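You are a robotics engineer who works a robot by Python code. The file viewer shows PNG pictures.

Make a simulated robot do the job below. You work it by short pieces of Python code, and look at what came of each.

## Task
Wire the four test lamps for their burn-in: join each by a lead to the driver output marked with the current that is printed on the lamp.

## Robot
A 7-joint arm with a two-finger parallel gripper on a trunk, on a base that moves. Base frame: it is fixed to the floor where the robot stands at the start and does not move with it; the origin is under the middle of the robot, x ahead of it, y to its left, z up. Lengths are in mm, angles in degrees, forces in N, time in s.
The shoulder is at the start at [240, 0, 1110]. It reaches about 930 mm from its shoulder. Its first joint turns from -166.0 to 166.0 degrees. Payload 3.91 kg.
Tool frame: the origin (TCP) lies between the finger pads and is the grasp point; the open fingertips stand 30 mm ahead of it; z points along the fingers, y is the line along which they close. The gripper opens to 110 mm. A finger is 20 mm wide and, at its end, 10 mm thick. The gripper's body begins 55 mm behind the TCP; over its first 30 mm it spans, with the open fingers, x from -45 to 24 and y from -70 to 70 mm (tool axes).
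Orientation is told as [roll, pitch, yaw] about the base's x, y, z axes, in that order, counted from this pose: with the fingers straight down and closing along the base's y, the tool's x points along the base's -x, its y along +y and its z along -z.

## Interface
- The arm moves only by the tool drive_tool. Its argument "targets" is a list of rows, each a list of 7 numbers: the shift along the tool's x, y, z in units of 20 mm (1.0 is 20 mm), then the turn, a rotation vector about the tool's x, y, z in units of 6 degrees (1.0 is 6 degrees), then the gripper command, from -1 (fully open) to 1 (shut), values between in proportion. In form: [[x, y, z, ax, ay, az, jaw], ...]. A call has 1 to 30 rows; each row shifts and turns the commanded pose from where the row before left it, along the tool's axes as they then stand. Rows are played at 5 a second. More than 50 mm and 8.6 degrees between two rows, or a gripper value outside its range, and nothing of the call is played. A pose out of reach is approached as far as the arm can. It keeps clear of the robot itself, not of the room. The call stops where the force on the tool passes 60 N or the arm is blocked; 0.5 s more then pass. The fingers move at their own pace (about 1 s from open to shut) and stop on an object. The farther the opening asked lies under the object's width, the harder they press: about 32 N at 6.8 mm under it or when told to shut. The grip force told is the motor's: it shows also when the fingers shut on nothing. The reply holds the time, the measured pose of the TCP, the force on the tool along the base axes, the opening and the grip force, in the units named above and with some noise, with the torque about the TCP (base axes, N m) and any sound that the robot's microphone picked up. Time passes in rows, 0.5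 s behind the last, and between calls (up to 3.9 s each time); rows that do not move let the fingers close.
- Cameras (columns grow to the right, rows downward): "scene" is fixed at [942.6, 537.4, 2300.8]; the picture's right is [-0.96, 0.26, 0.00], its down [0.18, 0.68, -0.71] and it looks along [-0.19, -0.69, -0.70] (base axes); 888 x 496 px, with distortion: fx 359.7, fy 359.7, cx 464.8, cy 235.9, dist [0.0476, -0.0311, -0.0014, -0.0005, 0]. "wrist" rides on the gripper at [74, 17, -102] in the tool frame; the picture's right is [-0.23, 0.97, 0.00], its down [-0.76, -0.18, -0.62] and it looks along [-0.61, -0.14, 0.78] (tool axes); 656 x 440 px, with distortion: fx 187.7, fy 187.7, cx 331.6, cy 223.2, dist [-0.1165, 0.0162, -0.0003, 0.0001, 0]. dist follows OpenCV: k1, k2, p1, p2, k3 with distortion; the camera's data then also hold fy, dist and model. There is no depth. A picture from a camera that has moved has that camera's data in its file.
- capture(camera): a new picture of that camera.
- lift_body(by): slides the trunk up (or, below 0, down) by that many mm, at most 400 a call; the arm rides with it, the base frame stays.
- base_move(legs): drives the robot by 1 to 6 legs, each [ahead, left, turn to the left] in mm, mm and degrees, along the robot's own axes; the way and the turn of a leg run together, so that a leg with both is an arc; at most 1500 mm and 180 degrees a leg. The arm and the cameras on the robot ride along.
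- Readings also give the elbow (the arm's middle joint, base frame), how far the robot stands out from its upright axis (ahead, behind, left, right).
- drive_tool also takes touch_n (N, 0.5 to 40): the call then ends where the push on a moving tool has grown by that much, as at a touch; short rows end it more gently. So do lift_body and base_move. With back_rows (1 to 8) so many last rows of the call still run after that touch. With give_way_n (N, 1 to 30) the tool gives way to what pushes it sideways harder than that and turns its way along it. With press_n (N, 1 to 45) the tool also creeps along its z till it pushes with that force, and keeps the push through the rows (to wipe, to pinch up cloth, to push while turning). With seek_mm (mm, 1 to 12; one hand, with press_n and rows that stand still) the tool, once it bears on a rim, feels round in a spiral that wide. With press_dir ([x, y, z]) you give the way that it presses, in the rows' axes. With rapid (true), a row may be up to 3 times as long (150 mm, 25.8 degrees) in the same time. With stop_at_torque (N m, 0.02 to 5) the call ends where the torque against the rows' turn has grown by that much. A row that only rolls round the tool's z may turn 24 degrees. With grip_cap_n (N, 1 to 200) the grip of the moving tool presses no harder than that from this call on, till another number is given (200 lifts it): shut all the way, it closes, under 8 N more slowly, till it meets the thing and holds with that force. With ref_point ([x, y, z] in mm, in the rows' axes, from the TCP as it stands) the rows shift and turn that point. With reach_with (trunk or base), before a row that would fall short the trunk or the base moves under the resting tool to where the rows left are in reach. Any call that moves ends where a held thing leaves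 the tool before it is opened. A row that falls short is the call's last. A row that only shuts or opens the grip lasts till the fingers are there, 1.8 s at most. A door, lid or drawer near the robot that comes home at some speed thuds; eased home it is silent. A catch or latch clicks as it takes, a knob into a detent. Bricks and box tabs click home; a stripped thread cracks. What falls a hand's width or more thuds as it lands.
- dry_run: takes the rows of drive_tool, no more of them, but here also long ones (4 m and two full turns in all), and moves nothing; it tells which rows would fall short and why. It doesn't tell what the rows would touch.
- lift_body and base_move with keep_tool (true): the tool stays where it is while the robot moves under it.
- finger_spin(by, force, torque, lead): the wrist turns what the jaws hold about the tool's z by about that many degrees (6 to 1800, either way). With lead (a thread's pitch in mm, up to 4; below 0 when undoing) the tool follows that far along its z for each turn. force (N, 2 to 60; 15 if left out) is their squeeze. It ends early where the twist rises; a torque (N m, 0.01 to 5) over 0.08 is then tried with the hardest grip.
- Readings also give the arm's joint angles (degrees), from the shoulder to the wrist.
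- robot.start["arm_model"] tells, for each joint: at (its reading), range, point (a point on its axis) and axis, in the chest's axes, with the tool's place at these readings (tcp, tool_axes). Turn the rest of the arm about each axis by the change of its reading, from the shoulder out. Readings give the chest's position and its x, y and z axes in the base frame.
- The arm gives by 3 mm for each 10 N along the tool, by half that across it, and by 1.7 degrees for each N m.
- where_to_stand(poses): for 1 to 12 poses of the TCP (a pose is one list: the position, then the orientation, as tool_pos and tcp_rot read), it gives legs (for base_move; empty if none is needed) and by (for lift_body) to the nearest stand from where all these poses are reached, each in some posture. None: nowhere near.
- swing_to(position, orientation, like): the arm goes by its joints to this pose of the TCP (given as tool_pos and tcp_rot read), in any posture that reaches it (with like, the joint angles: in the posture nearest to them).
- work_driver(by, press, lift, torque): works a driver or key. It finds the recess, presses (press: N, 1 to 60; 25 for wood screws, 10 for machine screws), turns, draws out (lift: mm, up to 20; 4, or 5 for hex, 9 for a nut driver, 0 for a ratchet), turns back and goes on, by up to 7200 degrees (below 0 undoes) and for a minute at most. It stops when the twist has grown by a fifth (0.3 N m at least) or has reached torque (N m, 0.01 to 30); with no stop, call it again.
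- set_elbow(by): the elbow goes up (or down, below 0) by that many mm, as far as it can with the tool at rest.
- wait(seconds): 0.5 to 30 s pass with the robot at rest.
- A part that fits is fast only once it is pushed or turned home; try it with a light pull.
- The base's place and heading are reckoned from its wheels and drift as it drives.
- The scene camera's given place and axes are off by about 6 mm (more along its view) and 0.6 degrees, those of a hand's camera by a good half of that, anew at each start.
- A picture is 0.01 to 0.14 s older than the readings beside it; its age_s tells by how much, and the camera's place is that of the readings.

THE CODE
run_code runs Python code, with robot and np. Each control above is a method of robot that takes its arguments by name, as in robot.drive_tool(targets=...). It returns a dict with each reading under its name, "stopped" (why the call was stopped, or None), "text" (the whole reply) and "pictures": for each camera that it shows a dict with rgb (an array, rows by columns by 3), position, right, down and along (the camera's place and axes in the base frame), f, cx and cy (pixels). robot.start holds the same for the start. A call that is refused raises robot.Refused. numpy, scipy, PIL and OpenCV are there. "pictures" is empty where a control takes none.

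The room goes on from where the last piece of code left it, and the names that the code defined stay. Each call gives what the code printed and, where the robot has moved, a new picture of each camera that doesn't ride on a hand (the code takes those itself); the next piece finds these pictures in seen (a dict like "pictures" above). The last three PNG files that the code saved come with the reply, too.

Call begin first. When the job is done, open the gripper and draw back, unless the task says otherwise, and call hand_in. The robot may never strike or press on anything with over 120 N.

Request:
begin()

```text
The code runs in /workdir/runs/start0.
t: 0.0
tool_pos: [258.5, -315.4, 1203.0]
tcp_rot: [0.0, 0.1, 0.0]
force: [0.1, 0.4, -0.5]
moment: [0.0, 0.0, 0.05]
grip_width: 109.9
finger_force: 0.1
joint angles: [19.5, 112.1, 51.3, 117.3, 50.3, 110.0, 28.2]
elbow: [536.4, -130.9, 1267.3]
trunk travel left (down, up): [-625.0, 57.0]
robot x, y, heading: [-2.0, -0.1, 0.0]
stands out: [606.0, 340.0, 340.0, 384.0]
chest position: [140.5, 0.9, 1110.1]
chest axes: [[1.0, 0.0, 0.0], [0.0, 1.0, 0.0], [0.0, 0.0, 1.0]]
at 0 s; pictures: scene
```

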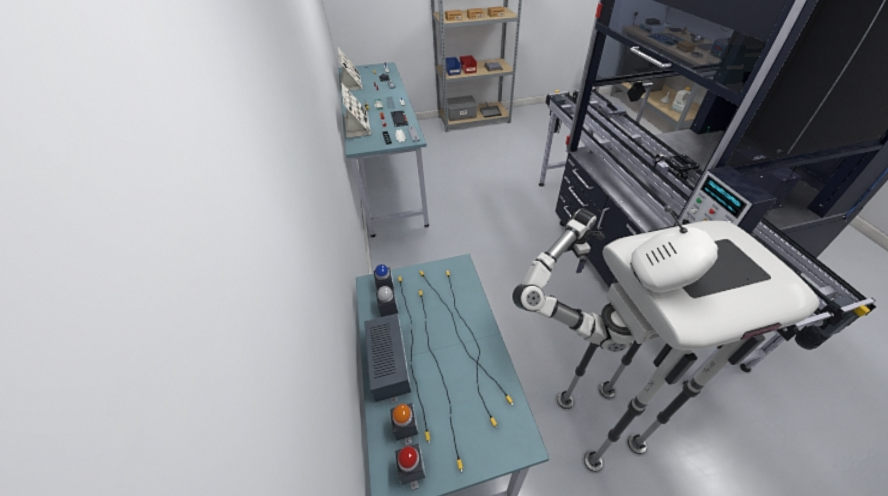

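```python
import numpy as np, cv2, json
from PIL import Image
s=robot.start
for k,v in s.items():
    if k!='pictures': print(k, v)
for k,v in s['pictures'].items():
    print(k,{a:b for a,b in v.items() if a!='rgb'})
im=s['pictures']['scene']['rgb']
Image.fromarray(im[240:496,330:570]).resize((960,1024),Image.LANCZOS).save('a.png')
w=robot.capture(camera='wrist')
print(w.keys())
print({a:b for a,b in w['pictures']['wrist'].items() if a!='rgb'})
Image.fromarray(w['pictures']['wrist']['rgb']).save('w.png')
```

```text
stopped None
text t: 0.0
tool_pos: [258.5, -315.4, 1203.0]
tcp_rot: [0.0, 0.1, 0.0]
force: [0.1, 0.4, -0.5]
moment: [0.0, 0.0, 0.05]
grip_width: 109.9
finger_force: 0.1
joint angles: [19.5, 112.1, 51.3, 117.3, 50.3, 110.0, 28.2]
elbow: [536.4, -130.9, 1267.3]
trunk travel left (down, up): [-625.0, 57.0]
robot x, y, heading: [-2.0, -0.1, 0.0]
stands out: [606.0, 340.0, 340.0, 384.0]
chest position: [140.5, 0.9, 1110.1]
chest axes: [[1.0, 0.0, 0.0], [0.0, 1.0, 0.0], [0.0, 0.0, 1.0]]
t 0.0
tool_pos [258.5, -315.4, 1203.0]
tcp_rot [0.0, 0.1, 0.0]
force [0.1, 0.4, -0.5]
moment [0.0, 0.0, 0.05]
grip_width 109.9
finger_force 0.1
joint angles [19.5, 112.1, 51.3, 117.3, 50.3, 110.0, 28.2]
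elbow [536.4, -130.9, 1267.3]
trunk travel left (down, up) [-625.0, 57.0]
robot x, y, heading [-2.0, -0.1, 0.0]
stands out [606.0, 340.0, 340.0, 384.0]
chest position [140.5, 0.9, 1110.1]
chest axes [[1.0, 0.0, 0.0], [0.0, 1.0, 0.0], [0.0, 0.0, 1.0]]
arm_model {'at': [19.46, 112.1, 51.33, 117.27, 50.33, 109.98, 28.18], 'range': [[-164.0, 164.0], [-66.0, 124.0], [-147.0, 147.0], [2.0, 147.0], [-164.0, 164.0], [-115.0, 115.0], [-172.0, 172.0]], 'point': [[100.0, 0.0, 100.0], [100.0, 0.0, 0.0], [194.3, -33.3, 40.6], [397.5, -134.3, 155.9], [321.7, -205.7, 216.5], [118.8, -314.3, 300.2], [118.8, -314.3, 230.2]], 'axis': [[0.0, 0.0, -1.0], [-0.3332, -0.9429, 0.0], [0.8736, -0.3087, 0.3763], [0.0688, -0.687, -0.7234], [-0.8285, -0.4433, 0.3422], [0.4717, -0.8817, -0.0002], [-0.0005, 0.0, -1.0]], 'slides': [False, False, False, False, False, False, False], 'tcp': [118.7, -314.3, 95.2], 'tool_axes': [[-1.0, 0.0006, 0.0005], [0.0006, 1.0, 0.0], [-0.0005, 0.0, -1.0]]}
scene {'position': array([ 942.6,  537.4, 2300.8]), 'right': array([-0.9649,  0.2627,  0.    ]), 'down': array([ 0.1843,  0.6769, -0.7126]), 'along': array([-0.1872, -0.6876, -0.7016]), 'f': 359.7, 'cx': 464.8, 'cy': 235.9, 'fy': 359.7, 'dist': array([ 0.0476, -0.0311, -0.0014, -0.0005,  0.    ]), 'model': 'radial', 'age_s': 0.039}
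wrist {'position': array([ 184.5, -295.9, 1306. ]), 'right': array([ 2.275e-01,  9.738e-01, -5.000e-04]), 'down': array([ 0.7625, -0.1778,  0.6221]), 'along': array([ 0.6057, -0.142 , -0.7829]), 'f': 187.7, 'cx': 331.6, 'cy': 223.2, 'fy': 187.7, 'dist': array([-1.165e-01,  1.620e-02, -3.000e-04,  1.000e-04,  0.000e+00]), 'model': 'radial', 'age_s': 0.032}
dict_keys(['stopped', 'text', 'taken', 'pictures'])
{'position': array([ 184.5, -295.9, 1306. ]), 'right': array([ 2.275e-01,  9.738e-01, -5.000e-04]), 'down': array([ 0.7625, -0.1778,  0.6221]), 'along': array([ 0.6057, -0.142 , -0.7829]), 'f': 187.7, 'cx': 331.6, 'cy': 223.2, 'fy': 187.7, 'dist': array([-1.165e-01,  1.620e-02, -3.000e-04,  1.000e-04,  0.000e+00]), 'model': 'radial', 'age_s': 0.032}
at 0 s; pictures: a.png, w.png
```

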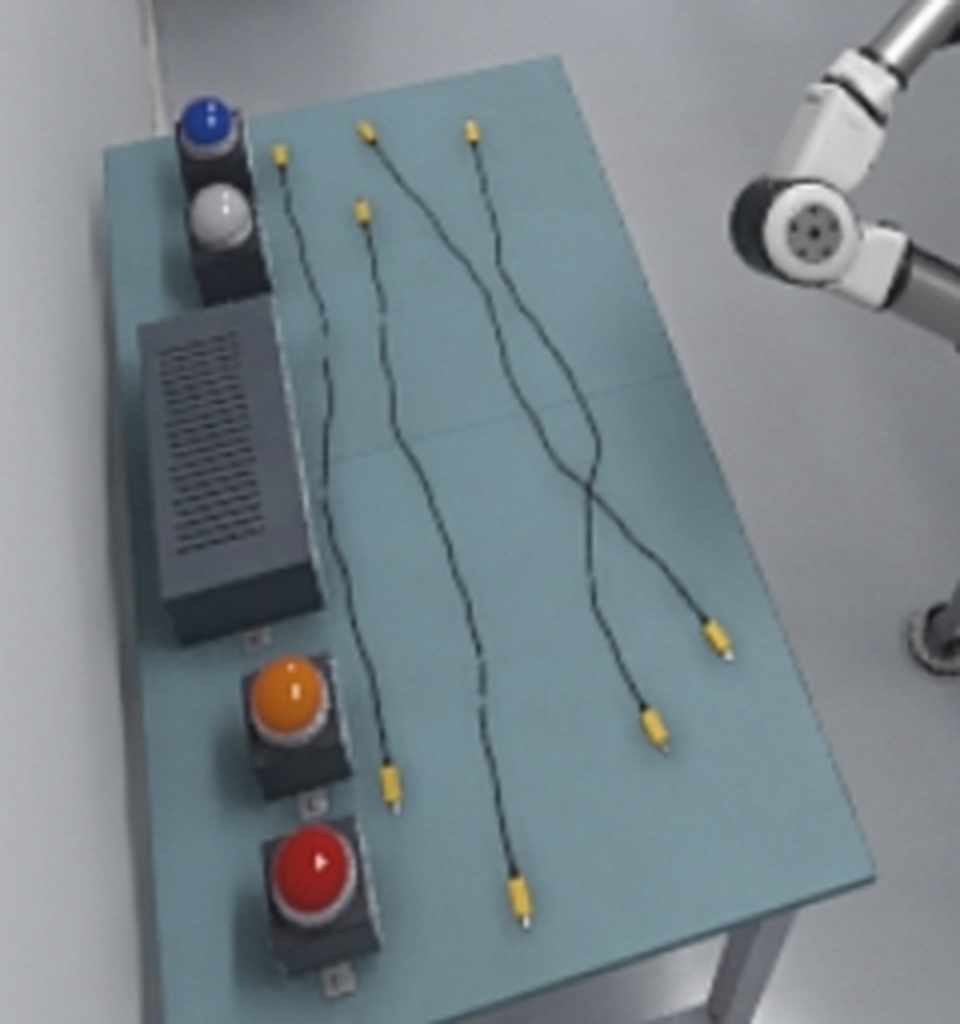

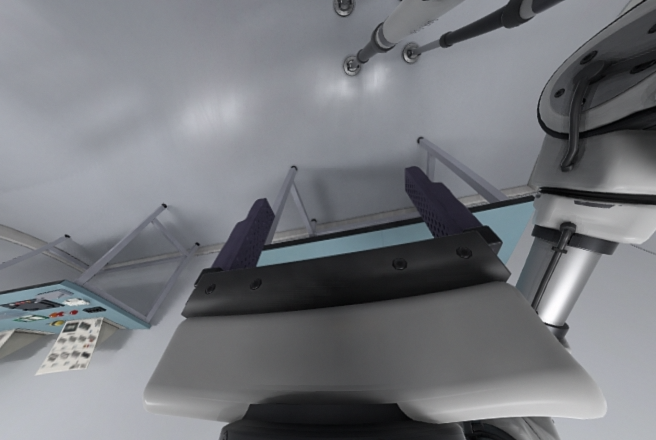

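```python
from scipy.spatial.transform import Rotation as Rot
import time
R0=np.diag([-1.,1,-1])
def rpy2R(r): return Rot.from_euler('xyz',r,degrees=True).as_matrix()@R0
def R2rpy(R): return Rot.from_matrix(R@R0.T).as_euler('xyz',degrees=True)
def K(c): return np.array([[c['f'],0,c['cx']],[0,c.get('fy',c['f']),c['cy']],[0,0,1.]])
def Rc(c):
    M=np.array([c['right'],c['down'],c['along']],float)
    u,_,vt=np.linalg.svd(M); return u@vt
def ray(c,uv):
    p=cv2.undistortPointsIter(np.array(uv,float).reshape(-1,1,2),K(c),np.array(c['dist'],float),None,None,(3,100,1e-9)).reshape(-1,2)
    d=np.c_[p,np.ones(len(p))]@Rc(c)
    d/=np.linalg.norm(d,axis=1)[:,None]
    return d[0] if np.ndim(uv)==1 else d
def onplane(c,uv,z,ax=2):
    d=ray(c,uv); p=np.array(c['position'])
    if d.ndim==1: return p+d*(z-p[ax])/d[ax]
    return p+d*((z-p[ax])/d[:,ax])[:,None]
def proj(c,P):
    P=np.array(P,float); Q=(P.reshape(-1,3)-c['position'])@Rc(c).T
    uv,_=cv2.projectPoints(Q,np.zeros(3),np.zeros(3),K(c),np.array(c['dist'],float))
    uv=uv.reshape(-1,2); return uv[0] if P.ndim==1 else uv
def tri(obs):
    A=np.zeros((3,3));b=np.zeros(3)
    for c,uv in obs:
        d=ray(c,uv);M=np.eye(3)-np.outer(d,d);A+=M;b+=M@c['position']
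    P=np.linalg.solve(A,b)
    return P,[np.round(proj(c,P)-uv,1) for c,uv in obs]
np.set_printoptions(precision=1,suppress=True,linewidth=150)
sc=s['pictures']['scene']; w0=w['pictures']['wrist']
print(tri([(sc,(549,459)),(w0,(535,197))]))
for z in (700,750,800,850,900):
    print(z,onplane(sc,[(470,255),(549,459),(356,277),(382,272),(408,459)],z).tolist())
print(w['text'], w['taken'])
```

```text
(array([568.7, 268.5, 862.9]), [array([-0.6, -0.3]), array([ 0.6, -0.5])])
700 [[528.3111998173911, -865.1457166084848, 700.0], [524.3501712823613, 239.51914342042085, 700.0], [1196.7419892001992, -872.8981694333887, 700.0], [1051.7836357350684, -871.0495085198996, 700.0], [1049.5960035949238, 96.65667609650069, 700.0]]
750 [[541.2512547956085, -821.3380667893792, 750.0], [537.4139465421576, 248.8232681261798, 750.0], [1188.804021021782, -828.8483765350444, 750.0], [1048.3733522600849, -827.0574574042106, 750.0000000000002], [1046.25404945965, 110.42302179563546, 750.0]]
800 [[554.1913097738259, -777.5304169702737, 800.0], [550.4777218019539, 258.1273928319388, 800.0], [1180.8660528433652, -784.7985836367001, 800.0], [1044.9630687851015, -783.0654062885216, 800.0], [1042.9120953243762, 124.1893674947703, 800.0]]
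850 [[567.1313647520433, -733.7227671511679, 850.0], [563.5414970617502, 267.43151753769774, 850.0], [1172.928084664948, -740.748790738356, 850.0], [1041.5527853101182, -739.0733551728327, 850.0], [1039.5701411891025, 137.95571319390507, 850.0]]
900 [[580.0714197302607, -689.9151173320626, 900.0], [576.6052723215465, 276.7356422434567, 900.0], [1164.9901164865312, -696.6989978400119, 900.0], [1038.1425018351347, -695.0813040571437, 900.0], [1036.2281870538288, 151.7220588930398, 900.0]]
taken
at 0 s; pictures: none, as the robot has not moved
```

```python
print(onplane(sc,[(556,222),(600,285),(565,401),(607,391),(593,463),(637,445),(745,368),(541,185)],0))
Image.fromarray(im[130:496,500:888]).resize((1164,1098),Image.LANCZOS).save('a.png')
print(robot.where_to_stand(poses=[[960,-650,875,0,0,0],[960,160,875,0,0,0],[640,130,870,0,0,0],[660,-620,870,0,0,0]]))
```

```text
[[ -553.1 -1671.3     0. ]
 [ -563.8  -896.      0. ]
 [  113.4  -151.1     0. ]
 [ -169.1  -139.1     0. ]
 [  115.9   189.4     0. ]
 [ -170.    174.2     0. ]
 [-1119.7   -40.      0. ]
 [ -653.4 -2247.3     0. ]]
{'stopped': None, 'text': 'legs: [[375.0, -225.0, 0.0]]\nby: 0.0', 'legs': [[375.0, -225.0, 0.0]], 'by': 0.0, 'pictures': {}}
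at 0 s; pictures: scene, a.png
```

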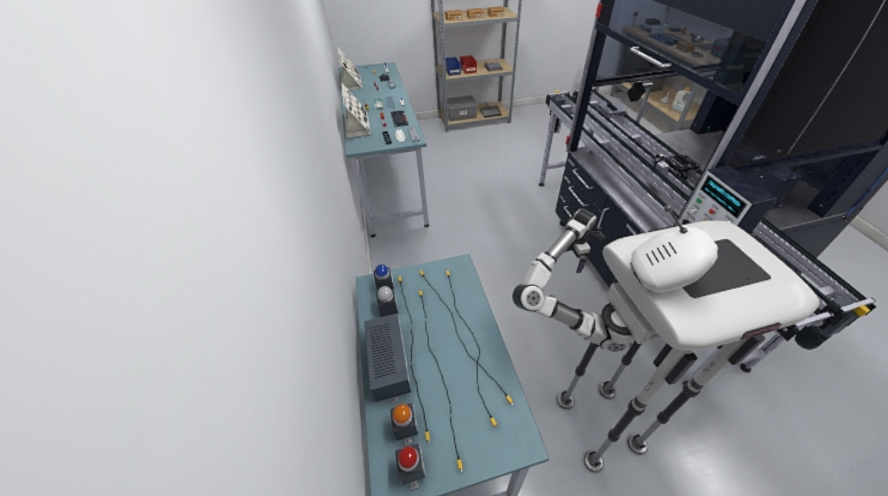

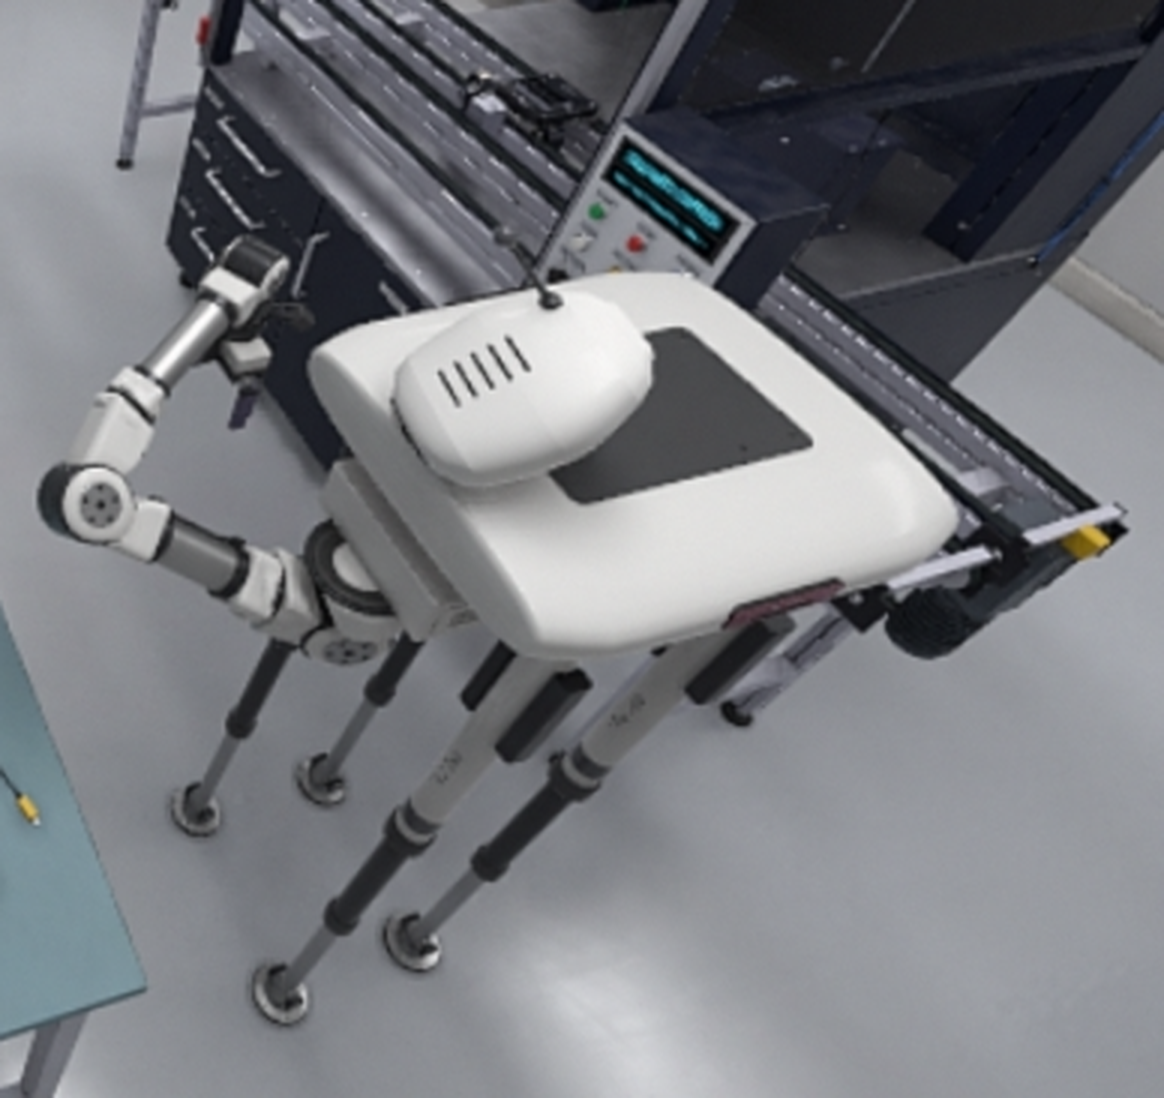

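```python
r=robot.base_move(legs=[[170,-230,0]])
print(r['text'])
last=r
for p in ([750,-230,1050,0,0,0],[960,-650,875,0,0,0],[960,160,875,0,0,0],[960,-650,875,0,-30,0],[960,160,875,0,-30,0],[660,130,870,0,0,0]):
    print(p,robot.where_to_stand(poses=[p])['text'])
```

```text
t: 2.7
tool_pos: [430.8, -547.5, 1205.2]
tcp_rot: [0.0, 0.1, 0.0]
force: [0.8, 0.6, -0.2]
moment: [0.03, 0.01, 0.02]
grip_width: 109.9
finger_force: 0.1
joint angles: [19.5, 112.1, 51.3, 117.3, 50.3, 110.0, 28.2]
elbow: [708.4, -368.7, 1263.3]
trunk travel left (down, up): [-625.0, 57.0]
robot x, y, heading: [171.2, -238.0, 0.2]
stands out: [606.0, 340.0, 340.0, 384.0]
chest position: [313.1, -233.5, 1109.2]
chest axes: [[1.0, 0.0014, -0.0001], [-0.0014, 1.0, 0.0002], [0.0001, -0.0002, 1.0]]
[750, -230, 1050, 0, 0, 0] legs: []
by: 0.0
[960, -650, 875, 0, 0, 0] legs: [[75.0, -75.0, 0.0]]
by: 0.0
[960, 160, 875, 0, 0, 0] legs: [[75.0, 75.0, 0.0]]
by: 0.0
[960, -650, 875, 0, -30, 0] legs: [[75.0, 0.0, 0.0]]
by: 0.0
[960, 160, 875, 0, -30, 0] legs: [[75.0, 0.0, 0.0]]
by: 0.0
[660, 130, 870, 0, 0, 0] legs: []
by: 0.0
at 3 s; pictures: scene
```

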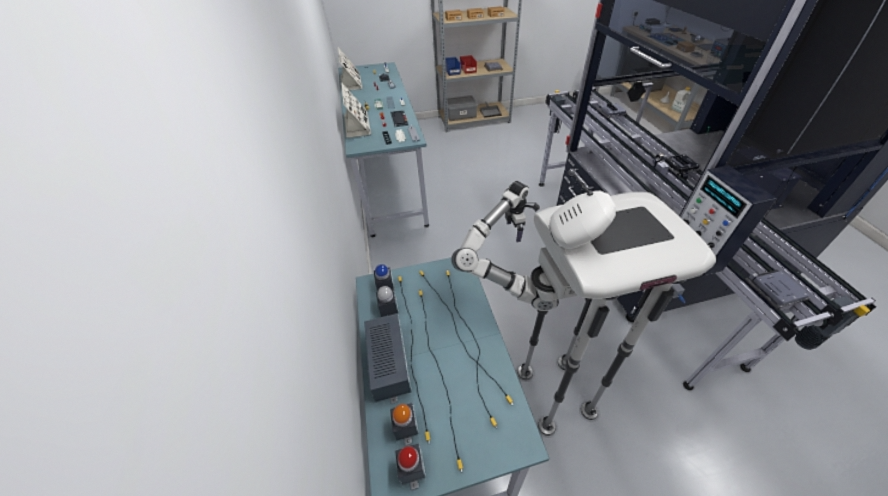

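```python
JAW=-1.0
def state():
    global last
    last=robot.wait(seconds=0.5); return last
def pose(r=None):
    r=r or last
    return np.array(r['tool_pos'],float), rpy2R(r['tcp_rot'])
def mkrows(p0,Ra,p1,Rb,jaw,step=30,astep=6):
    dR=Rot.from_matrix(Ra.T@Rb).as_rotvec()
    n=int(max(1,np.ceil(np.linalg.norm(p1-p0)/step),np.ceil(np.degrees(np.linalg.norm(dR))/astep)))
    rows=[];R=Ra.copy()
    for i in range(n):
        d=R.T@(p1-p0)/n
        rows.append(list(d/20)+list(np.degrees(dR/n)/6)+[jaw])
        R=R@Rot.from_rotvec(dR/n).as_matrix()
    return [[float(x) for x in r] for r in rows]
def brief(r):
    print('t',r['t'],'pos',r['tool_pos'],'rot',r['tcp_rot'],'F',r['force'],'M',r['moment'],'w',r['grip_width'],'ff',r['finger_force'],'stop',r['stopped'], [ (k,r[k]) for k in r if 'sound' in k or 'heard' in k])
def dry(p,rpy,frm=None):
    p0,Ra=pose(); 
    return robot.dry_run(targets=mkrows(p0,Ra,np.array(p,float),rpy2R(rpy),JAW,45,8)[:30])['text']
def go(p,rpy=None,step=30,astep=6,jaw=None,quiet=False,**kw):
    global last,JAW
    if jaw is not None: JAW=jaw
    p0,Ra=pose()
    Rb=Ra if rpy is None else (rpy if np.ndim(rpy)==2 else rpy2R(rpy))
    rows=mkrows(p0,Ra,np.array(p,float),Rb,JAW,step,astep)
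    for i in range(0,len(rows),30):
        last=robot.drive_tool(targets=rows[i:i+30],**kw)
        if last['stopped']: break
    if not quiet or last['stopped']: brief(last)
    return last
def snap(name=None,cam='wrist',scale=2,flip=True):
    c=robot.capture(camera=cam)['pictures'][cam]
    c['tool']=pose()
    if name:
        im=Image.fromarray(c['rgb'])
        if flip and cam=='wrist': im=im.rotate(180)
        im.resize((im.width*scale,im.height*scale),Image.LANCZOS).save(name)
    return c
print(dry([760,-240,1080],[0,0,0]))
print(dry([760,-240,1080],[0,-30,0]))
```

```text
every row is in reach
every row is in reach
at 3 s; pictures: scene
```

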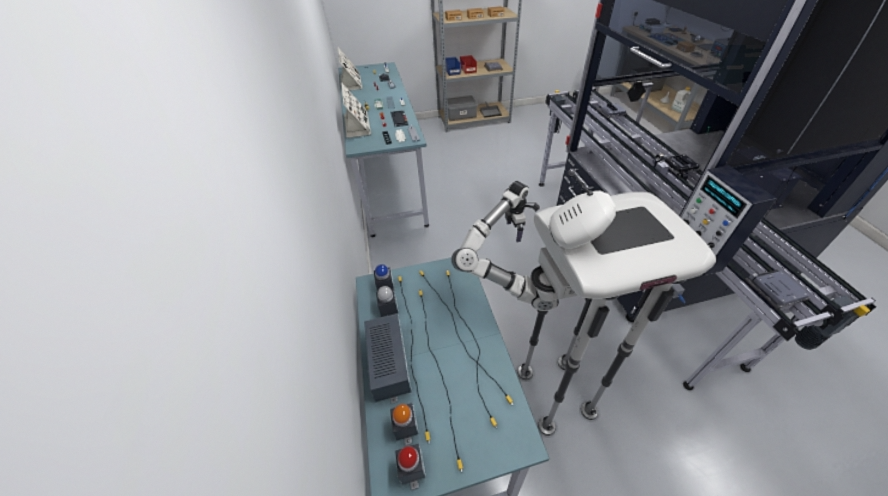

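```python
go([760,-240,1100],[0,-20,0],step=40)
print(last['joint angles'],last['elbow'])
c1=snap('w.png')
```

```text
t 5.6 pos [758.2, -240.3, 1102.2] rot [-0.2, -19.6, 0.1] F [0.4, 0.2, 0.0] M [0.0, 0.0, 0.03] w 109.9 ff 0.1 stop None []
[-70.2, 102.0, 58.2, 136.3, 77.0, 95.4, 110.0] [557.3, 85.4, 1203.1]
at 6 s; pictures: scene, w.png
```

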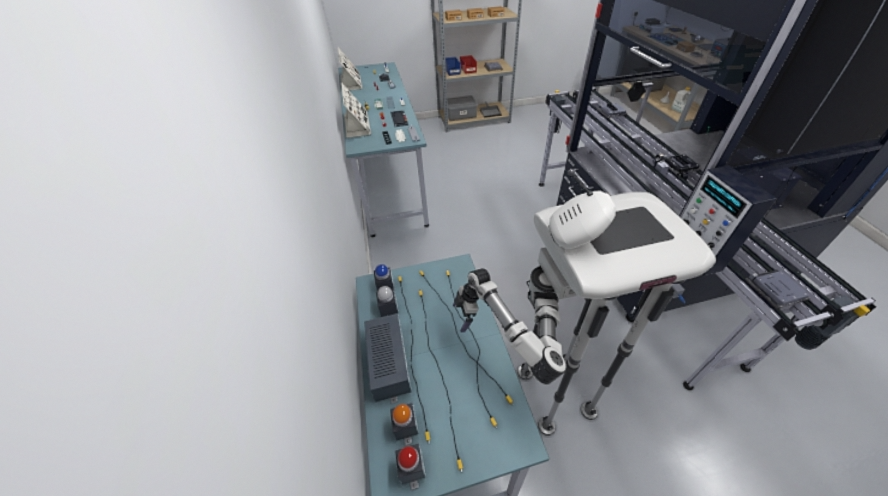

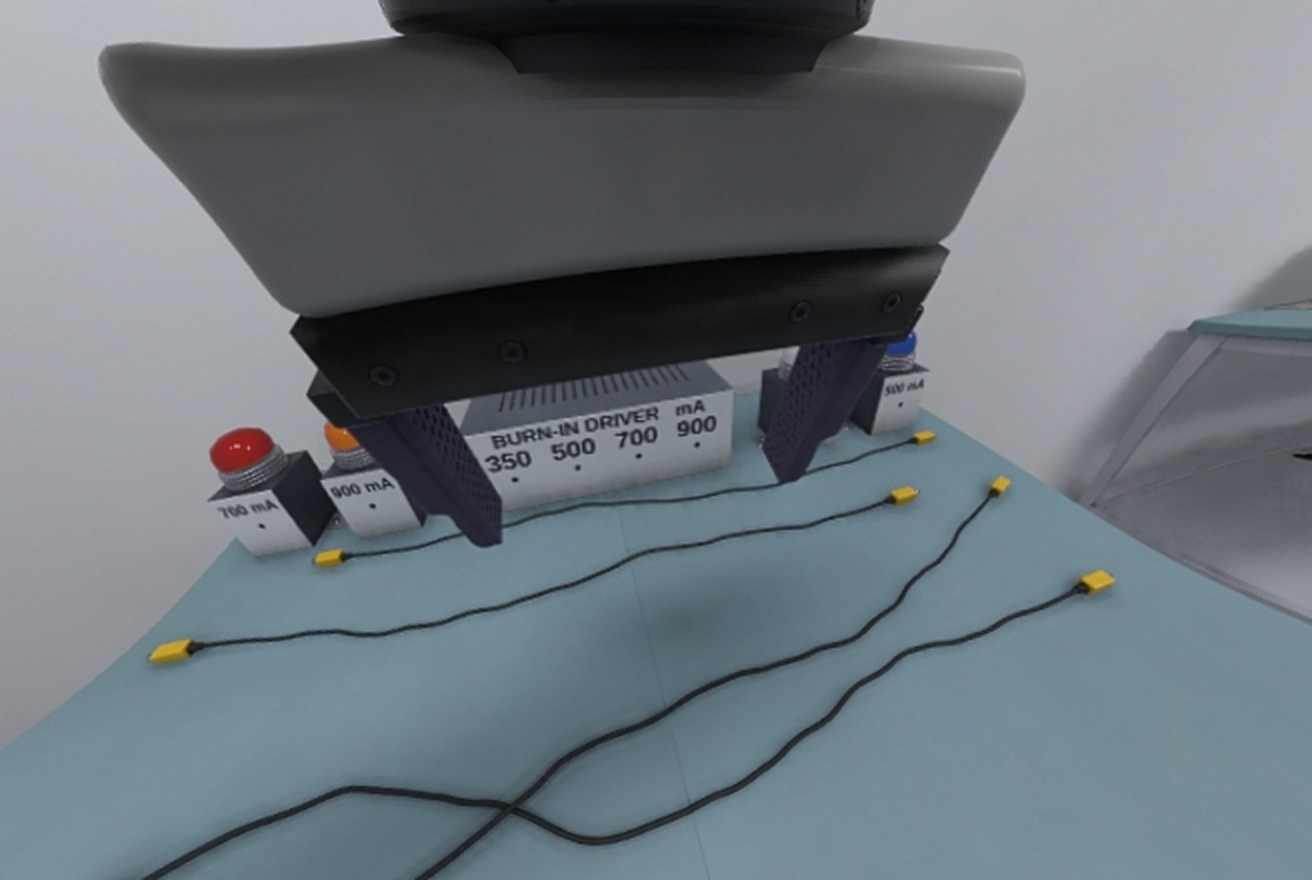

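```python
go([820,-480,1000],[0,-25,0],step=40)
print(last['joint angles'],last['elbow'])
c2=snap('w2.png')
go([850,-200,1000],[0,-25,0],step=40)
print(last['joint angles'],last['elbow'])
c3=snap('w3.png')
go([820,50,1000],[0,-25,0],step=40)
print(last['joint angles'],last['elbow'])
c4=snap('w4.png')
```

```text
t 7.5 pos [823.5, -480.1, 998.4] rot [0.2, -25.2, 0.1] F [0.5, 0.3, -0.2] M [-0.01, -0.01, -0.02] w 109.9 ff 0.2 stop None []
[-24.8, 108.3, 88.4, 121.4, 98.6, 85.3, 81.4] [736.7, -124.1, 1223.7]
t 9.6 pos [848.2, -199.6, 998.6] rot [-0.1, -25.2, -0.1] F [0.0, -0.6, 0.0] M [-0.02, 0.0, 0.01] w 109.9 ff 0.1 stop None []
[-73.2, 102.7, 82.1, 131.7, 97.5, 74.7, 117.7] [544.2, 93.5, 1190.9]
t 11.3 pos [821.5, 50.8, 1000.4] rot [-0.2, -25.2, -0.1] F [-0.6, 0.7, -0.5] M [-0.01, -0.02, 0.0] w 109.9 ff 0.1 stop None []
[-100.2, 94.8, 81.0, 116.8, 89.1, 71.6, 162.0] [379.5, 124.3, 1146.2]
at 11 s; pictures: scene, w2.png, w3.png, w4.png
```

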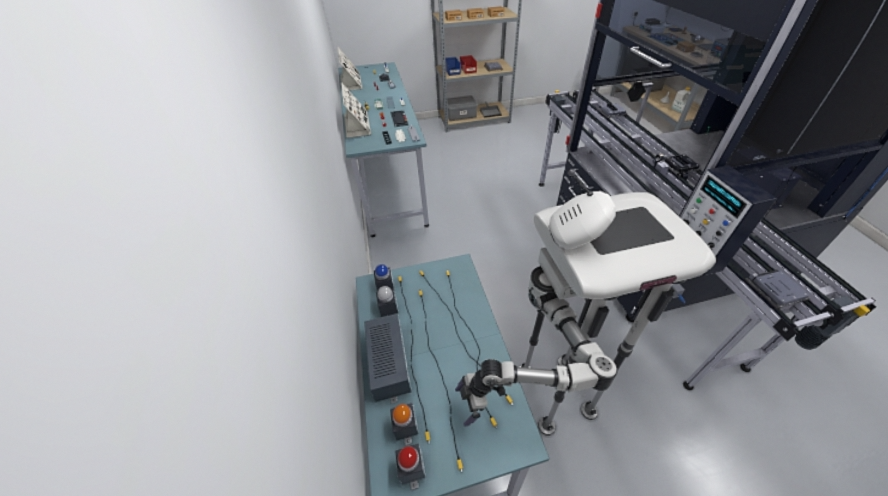

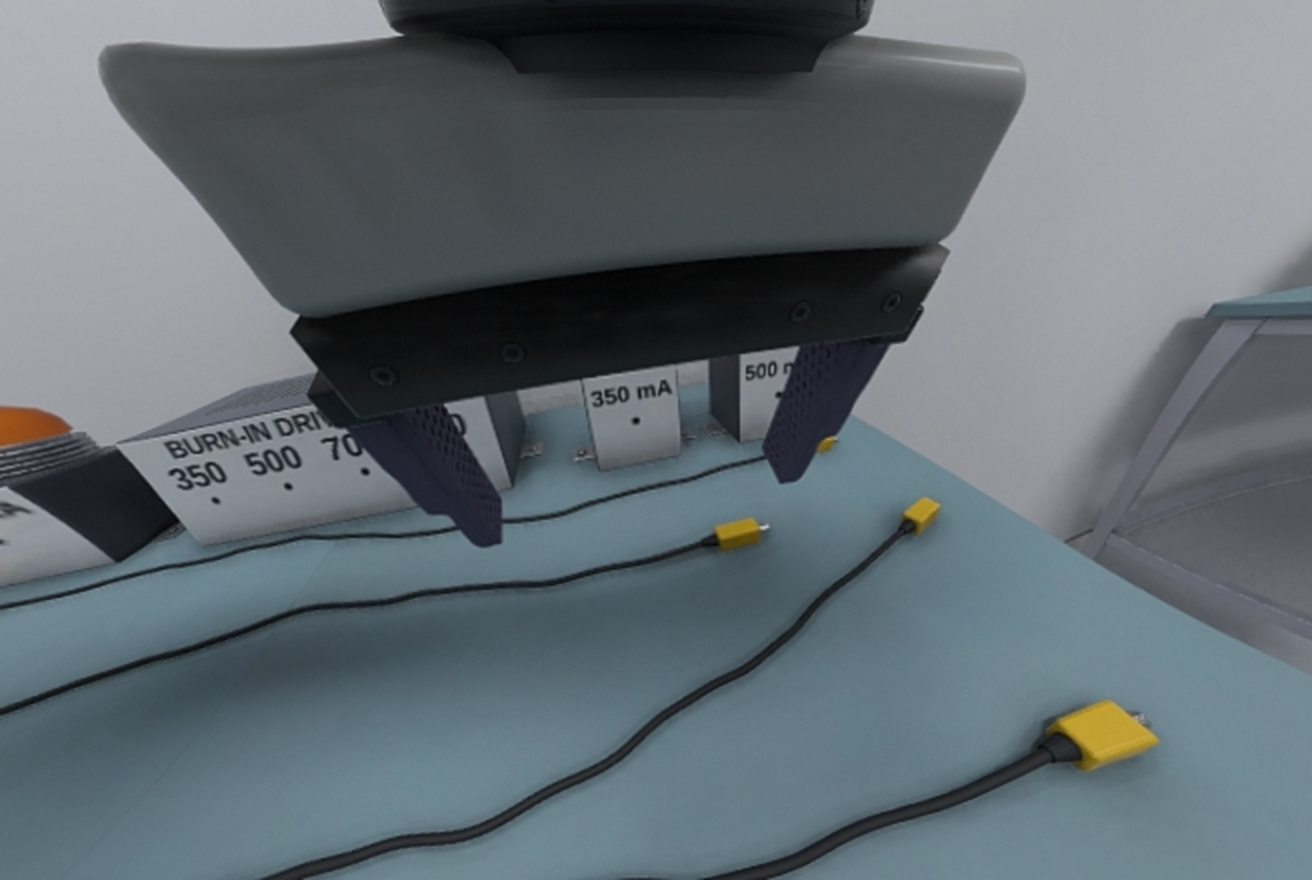

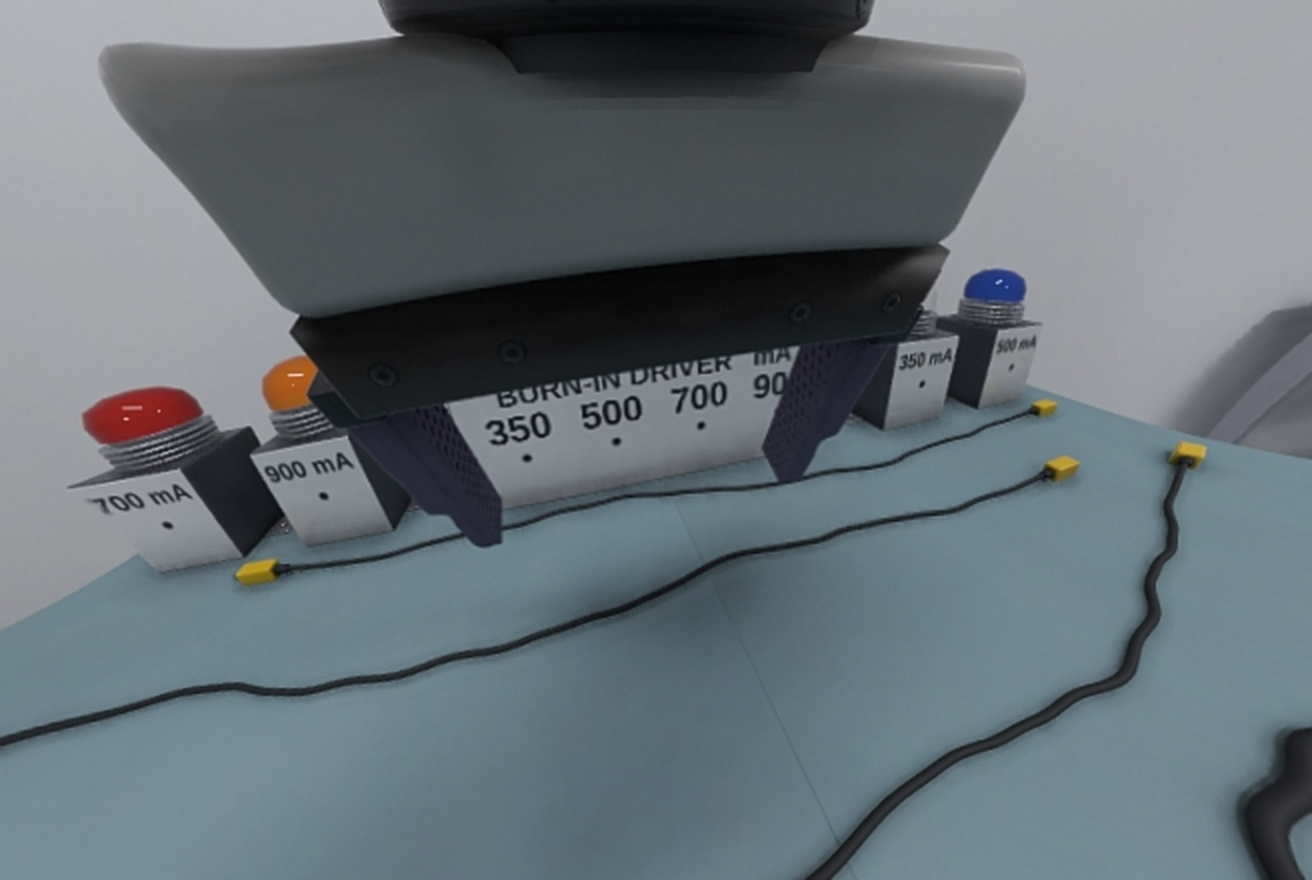

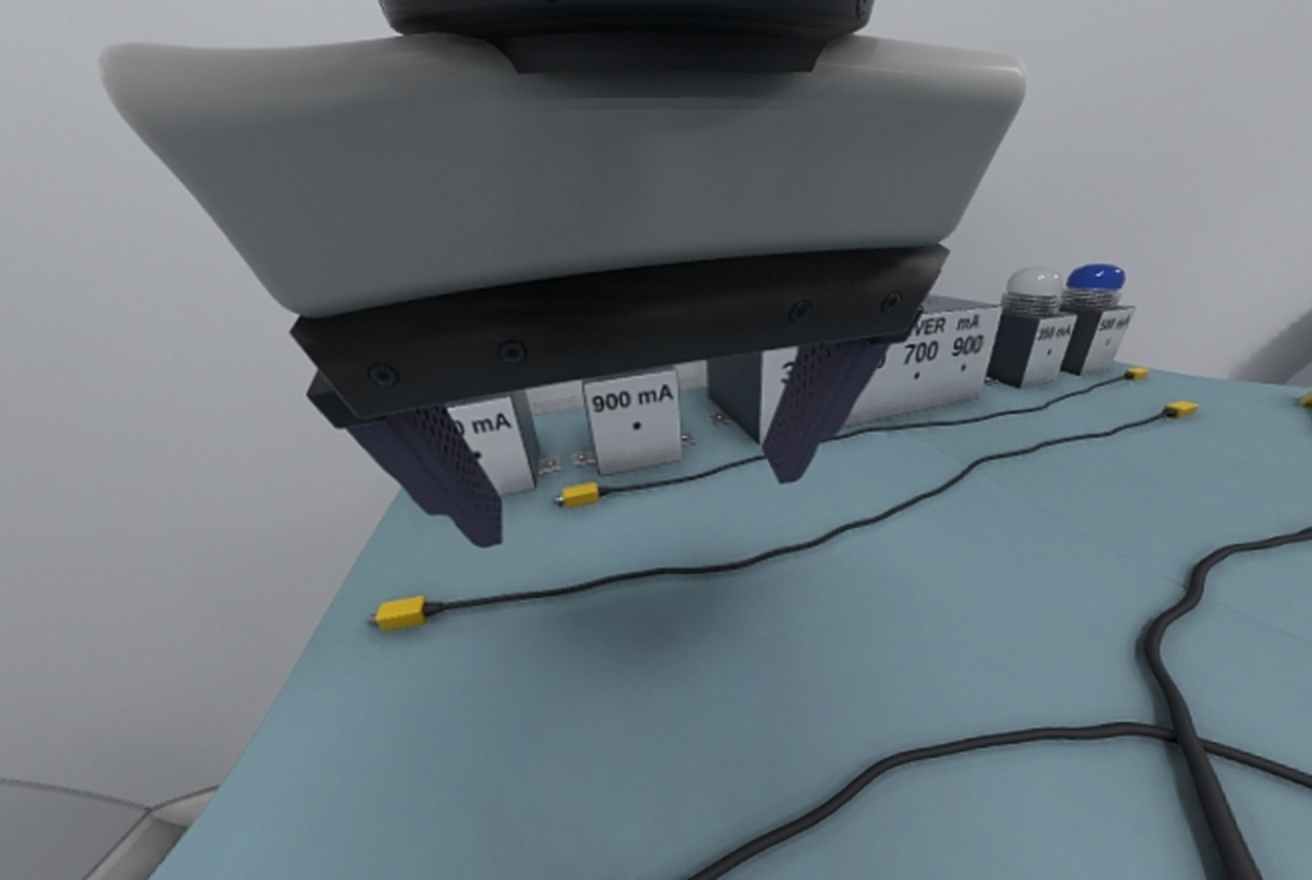

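```python
def raw(X,Y,sc=2): return np.array([655-((X+0.5)/sc-0.5),439-((Y+0.5)/sc-0.5)])
def darkblob(c,uv,rad=5):
    g=c['rgb'].astype(float).mean(2)
    uv=np.array(uv,float)
    for it in range(3):
        u0,v0=np.round(uv).astype(int)
        P=g[v0-rad:v0+rad+1,u0-rad:u0+rad+1]
        vv,uu=np.mgrid[v0-rad:v0+rad+1,u0-rad:u0+rad+1]
        m=np.hypot(uu-uv[0],vv-uv[1])<=rad
        bg=np.percentile(P[m],70); lo=P[m].min()
        wgt=np.clip((bg-P)/(bg-lo)-0.2,0,0.6)*m
        uv=np.array([(wgt*uu).sum(),(wgt*vv).sum()])/wgt.sum()
    return uv
OBS={'red':[(c1,262,526),(c3,167,525)],
'orange':[(c1,376,506),(c3,323,495),(c4,637,426)],
'd350':[(c1,515,479),(c2,215,500),(c3,527,458)],
'd500':[(c1,577,467),(c2,288,486),(c3,616,441)],
'd700':[(c1,638,456),(c2,365,471),(c3,701,425),(c4,917,375)],
'd900':[(c1,697,444),(c4,963,367)],
'white':[(c2,635,421),(c3,922,383),(c4,1049,352)],
'blue':[(c1,900,404),(c3,1011,367),(c4,1108,342)]}
SO={k:[(c,darkblob(c,raw(X,Y),4)) for c,X,Y in v] for k,v in OBS.items()}
S={}
for k,v in SO.items():
    P,e=tri(v);S[k]=P;print(k,P,e)
print('plugs')
print(tri([(c1,raw(329,558)),(c3,raw(257,572)),(c4,raw(580,494))]))
print(tri([(c1,raw(171,651)),(c4,raw(400,612))]))
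print(tri([(c1,raw(903,495)),(c2,raw(738,533)),(c3,raw(1061,467))]))
print(tri([(c1,raw(923,438)),(c3,raw(1044,407))]))
print(tri([(c1,raw(1000,486)),(c2,raw(922,514)),(c3,raw(1188,454))]))
print(tri([(c1,raw(1097,582)),(c2,raw(1103,733))]))
print('corner',tri([(c2,raw(600,472)),(c3,raw(886,429))]),tri([(c4,raw(600,474)),(c3,raw(303,546))]))
```

```text
red [996.7 163.8 923.4] [array([-0.1,  0.1]), array([ 0.1, -0.2])]
orange [998.9  30.4 922.7] [array([0. , 0.2]), array([ 0. , -0.3]), array([-0.,  0.])]
d350 [ 997.1 -130.1  924.5] [array([-0. ,  0.2]), array([0.1, 0. ]), array([-0. , -0.3])]
d500 [ 998.2 -199.3  924.4] [array([0. , 0.2]), array([ 0.1, -0.1]), array([-0.1, -0.2])]
d700 [1000.5 -268.4  923.3] [array([0.2, 0.3]), array([-0.3, -0.2]), array([ 0.3, -0.4]), array([-0.3,  0.2])]
d900 [1001.6 -338.5  922.2] [array([0. , 0.1]), array([-0.1, -0.1])]
white [1003.4 -498.4  923.2] [array([-0.1, -0.1]), array([ 0.1, -0.2]), array([-0.1,  0.3])]
blue [1002.6 -630.   923.4] [array([0. , 0.4]), array([ 0.2, -0.7]), array([-0.3,  0.2])]
plugs
(array([966.9,  87. , 886.4]), [array([0. , 0.1]), array([ 0., -0.]), array([-0. , -0.1])])
(array([876.9, 200.2, 888.5]), [array([0. , 0.1]), array([-0. , -0.1])])
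(array([ 885.1, -540.6,  885.9]), [array([-0.4,  0.4]), array([0.4, 0. ]), array([ 0.2, -0.6])])
(array([ 963.2, -643.6,  890.2]), [array([0.2, 0.4]), array([-0.3, -0.4])])
(array([ 858.6, -663.7,  885.2]), [array([-0.5,  0.6]), array([ 0.6, -0.4]), array([ 0.1, -0.5])])
(array([ 730. , -633.2,  881. ]), [array([-0.7, -0.3]), array([1.9, 1.1])])
corner (array([ 999.7, -460.4,  882.6]), [array([0.1, 0.5]), array([-0.1, -0.4])]) (array([997. ,  68.2, 882.6]), [array([-0. , -0.2]), array([0. , 0.2])])
at 11 s; pictures: none, as the robot has not moved
```

```python
for i in range(6):
    r=state(); c=snap()
    p,R=pose()
    print(r['tool_pos'],r['tcp_rot'],r['force'],r['robot x, y, heading'],r['chest position'],c['position'],R.T@(c['position']-p), np.round(darkblob(c,raw(637,426),4),2).tolist())
print(r.keys())
for c in (c1,c2,c3,c4):
    p,R=c['tool']; print(R.T@(c['position']-p), np.round(Rc(c)@R,4).tolist())
```

```text
[820.7, 50.0, 1000.5] [0.0, -25.2, 0.0] [-0.1, -0.1, 0.1] [171.4, -238.2, 0.2] [312.3, -234.9, 1109.0] [ 711.2   68.4 1060.7] [  73.4   18.4 -101.1] [337.11, 226.49]
[820.7, 50.0, 1000.6] [0.0, -25.2, 0.0] [-0.3, 0.6, 0.4] [171.4, -238.2, 0.2] [312.3, -234.8, 1109.0] [ 711.2   68.3 1060.8] [  73.4   18.3 -101.1] [337.14, 226.45]
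[820.7, 50.0, 1000.6] [0.0, -25.2, 0.0] [-0.2, -0.4, -0.1] [171.4, -238.2, 0.2] [312.3, -234.8, 1109.0] [ 711.2   68.3 1060.8] [  73.4   18.3 -101.1] [337.15, 226.46]
[820.7, 50.0, 1000.5] [0.0, -25.2, 0.0] [0.3, 0.6, -0.2] [171.4, -238.2, 0.2] [312.3, -234.8, 1109.0] [ 711.2   68.3 1060.8] [  73.4   18.3 -101.2] [337.15, 226.47]
[820.7, 50.0, 1000.5] [0.0, -25.2, 0.0] [0.0, -0.1, 0.1] [171.4, -238.2, 0.2] [312.3, -234.8, 1109.0] [ 711.2   68.3 1060.8] [  73.4   18.3 -101.2] [337.15, 226.46]
[820.7, 50.0, 1000.6] [0.0, -25.2, 0.0] [0.7, -1.2, 0.3] [171.4, -238.2, 0.2] [312.3, -234.8, 1109.0] [ 711.2   68.3 1060.8] [  73.4   18.3 -101.1] [337.15, 226.46]
dict_keys(['stopped', 'text', 't', 'tool_pos', 'tcp_rot', 'force', 'mean force', 'moment', 'grip_width', 'finger_force', 'joint angles', 'elbow', 'trunk travel left (down, up)', 'robot x, y, heading', 'stands out', 'chest position', 'chest axes', 'pictures'])
[ 72.5  17.2 -99.5] [[-0.2278, 0.9737, -0.0018], [-0.7618, -0.1794, -0.6225], [-0.6064, -0.1405, 0.7826]]
[  75.4   18.3 -101.8] [[-0.2267, 0.974, -0.0014], [-0.7611, -0.178, -0.6238], [-0.6078, -0.1404, 0.7816]]
[  72.9   17.5 -101.3] [[-0.2269, 0.9739, 0.0009], [-0.761, -0.1768, -0.6242], [-0.6078, -0.1423, 0.7813]]
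[  74.    18.  -100.8] [[-0.2279, 0.9737, -0.0006], [-0.7603, -0.1783, -0.6246], [-0.6082, -0.1419, 0.781]]
at 14 s; pictures: scene
```

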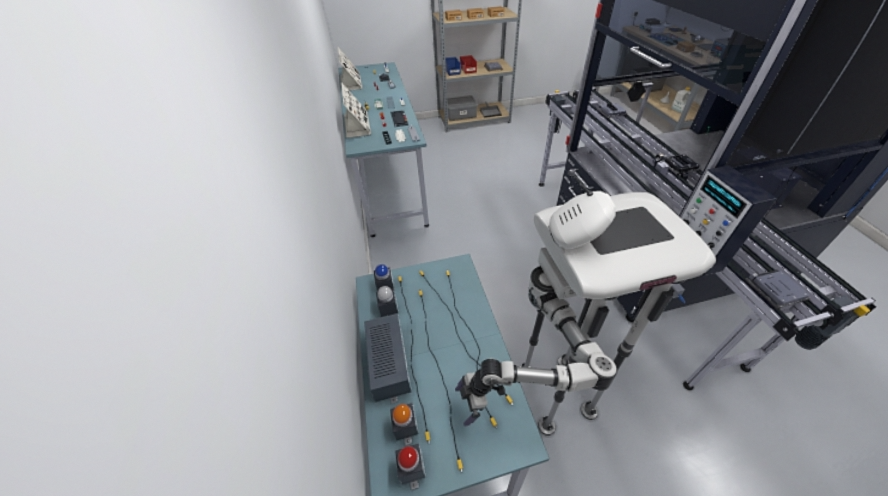

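```python
import datetime; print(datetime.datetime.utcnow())
def look(name=None,t=0.7):
    global last
    last=robot.wait(seconds=t)
    return snap(name)
CAL=[look()]
views=[([880,60,980],[0,-30,0]),([870,20,990],[0,-30,35]),([880,-120,970],[15,-35,0]),([880,-200,1000],[0,-15,-30]),([900,-235,960],[0,-35,0]),([860,-300,1010],[-20,-30,30]),
([880,-380,1000],[0,-20,-40]),([900,-500,970],[0,-35,0]),([870,-540,1000],[20,-30,-20]),([860,-560,1020],[0,-15,25])]
for p,rp in views:
    t=dry(p,rp)
    if 'every row' not in t: print('skip',p,rp,t); continue
    go(p,rp,step=40,quiet=True)
    if last['stopped']: break
    CAL.append(look()); print(p,rp,last['tool_pos'],last['tcp_rot'],last['joint angles'],last['elbow'])
ims=[np.rot90(c['rgb'],2) for c in CAL]
while len(ims)%3: ims.append(ims[0]*0)
Image.fromarray(np.vstack([np.hstack(ims[i:i+3]) for i in range(0,len(ims),3)])).save('a.png')
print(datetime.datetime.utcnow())
```

```text
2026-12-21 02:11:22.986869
[880, 60, 980] [0, -30, 0] [882.0, 60.2, 980.8] [0.4, -29.8, -0.3] [-93.3, 92.4, 84.2, 109.5, 94.8, 66.2, 162.2] [427.3, 127.4, 1128.4]
[870, 20, 990] [0, -30, 35] [867.4, 19.9, 989.5] [-0.4, -29.9, 35.1] [-88.0, 99.6, 85.5, 119.1, 107.2, 77.5, 110.3] [459.0, 117.9, 1165.4]
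[880, -120, 970] [15, -35, 0] [884.1, -120.9, 970.0] [14.8, -34.8, 0.2] [-75.1, 103.7, 91.2, 130.9, 118.6, 76.0, 112.3] [536.1, 92.8, 1186.2]
[880, -200, 1000] [0, -15, -30] [879.4, -199.9, 1001.1] [0.1, -15.3, -29.8] [-68.4, 102.4, 82.6, 117.4, 81.1, 76.6, 159.4] [575.0, 79.8, 1184.9]
[900, -235, 960] [0, -35, 0] [899.1, -234.9, 959.1] [0.1, -34.8, -0.3] [-64.8, 101.1, 91.1, 129.6, 115.3, 68.9, 107.7] [593.3, 70.8, 1169.6]
[860, -300, 1010] [-20, -30, 30] [859.1, -300.5, 1008.3] [-20.0, -30.0, 30.1] [-59.6, 100.1, 80.9, 135.0, 110.5, 77.9, 75.4] [620.9, 53.3, 1170.4]
[880, -380, 1000] [0, -20, -40] [880.1, -378.9, 998.3] [-0.1, -19.7, -39.8] [-46.2, 101.1, 83.0, 117.2, 87.6, 74.2, 146.8] [682.2, -2.0, 1179.1]
[900, -500, 970] [0, -35, 0] [902.6, -501.0, 971.2] [0.3, -35.1, -0.1] [-20.2, 105.4, 95.0, 112.4, 112.9, 81.9, 84.0] [751.1, -144.1, 1195.4]
[870, -540, 1000] [20, -30, -20] [868.8, -538.5, 1000.3] [19.5, -30.1, -19.8] [-9.0, 111.3, 96.4, 107.2, 104.0, 91.7, 96.6] [749.2, -214.9, 1231.4]
[860, -560, 1020] [0, -15, 25] [858.6, -559.8, 1022.2] [0.1, -15.4, 24.9] [-7.1, 106.7, 88.6, 94.3, 87.6, 95.9, 68.5] [759.2, -223.4, 1205.8]
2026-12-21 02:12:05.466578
at 40 s; pictures: scene, a.png
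```

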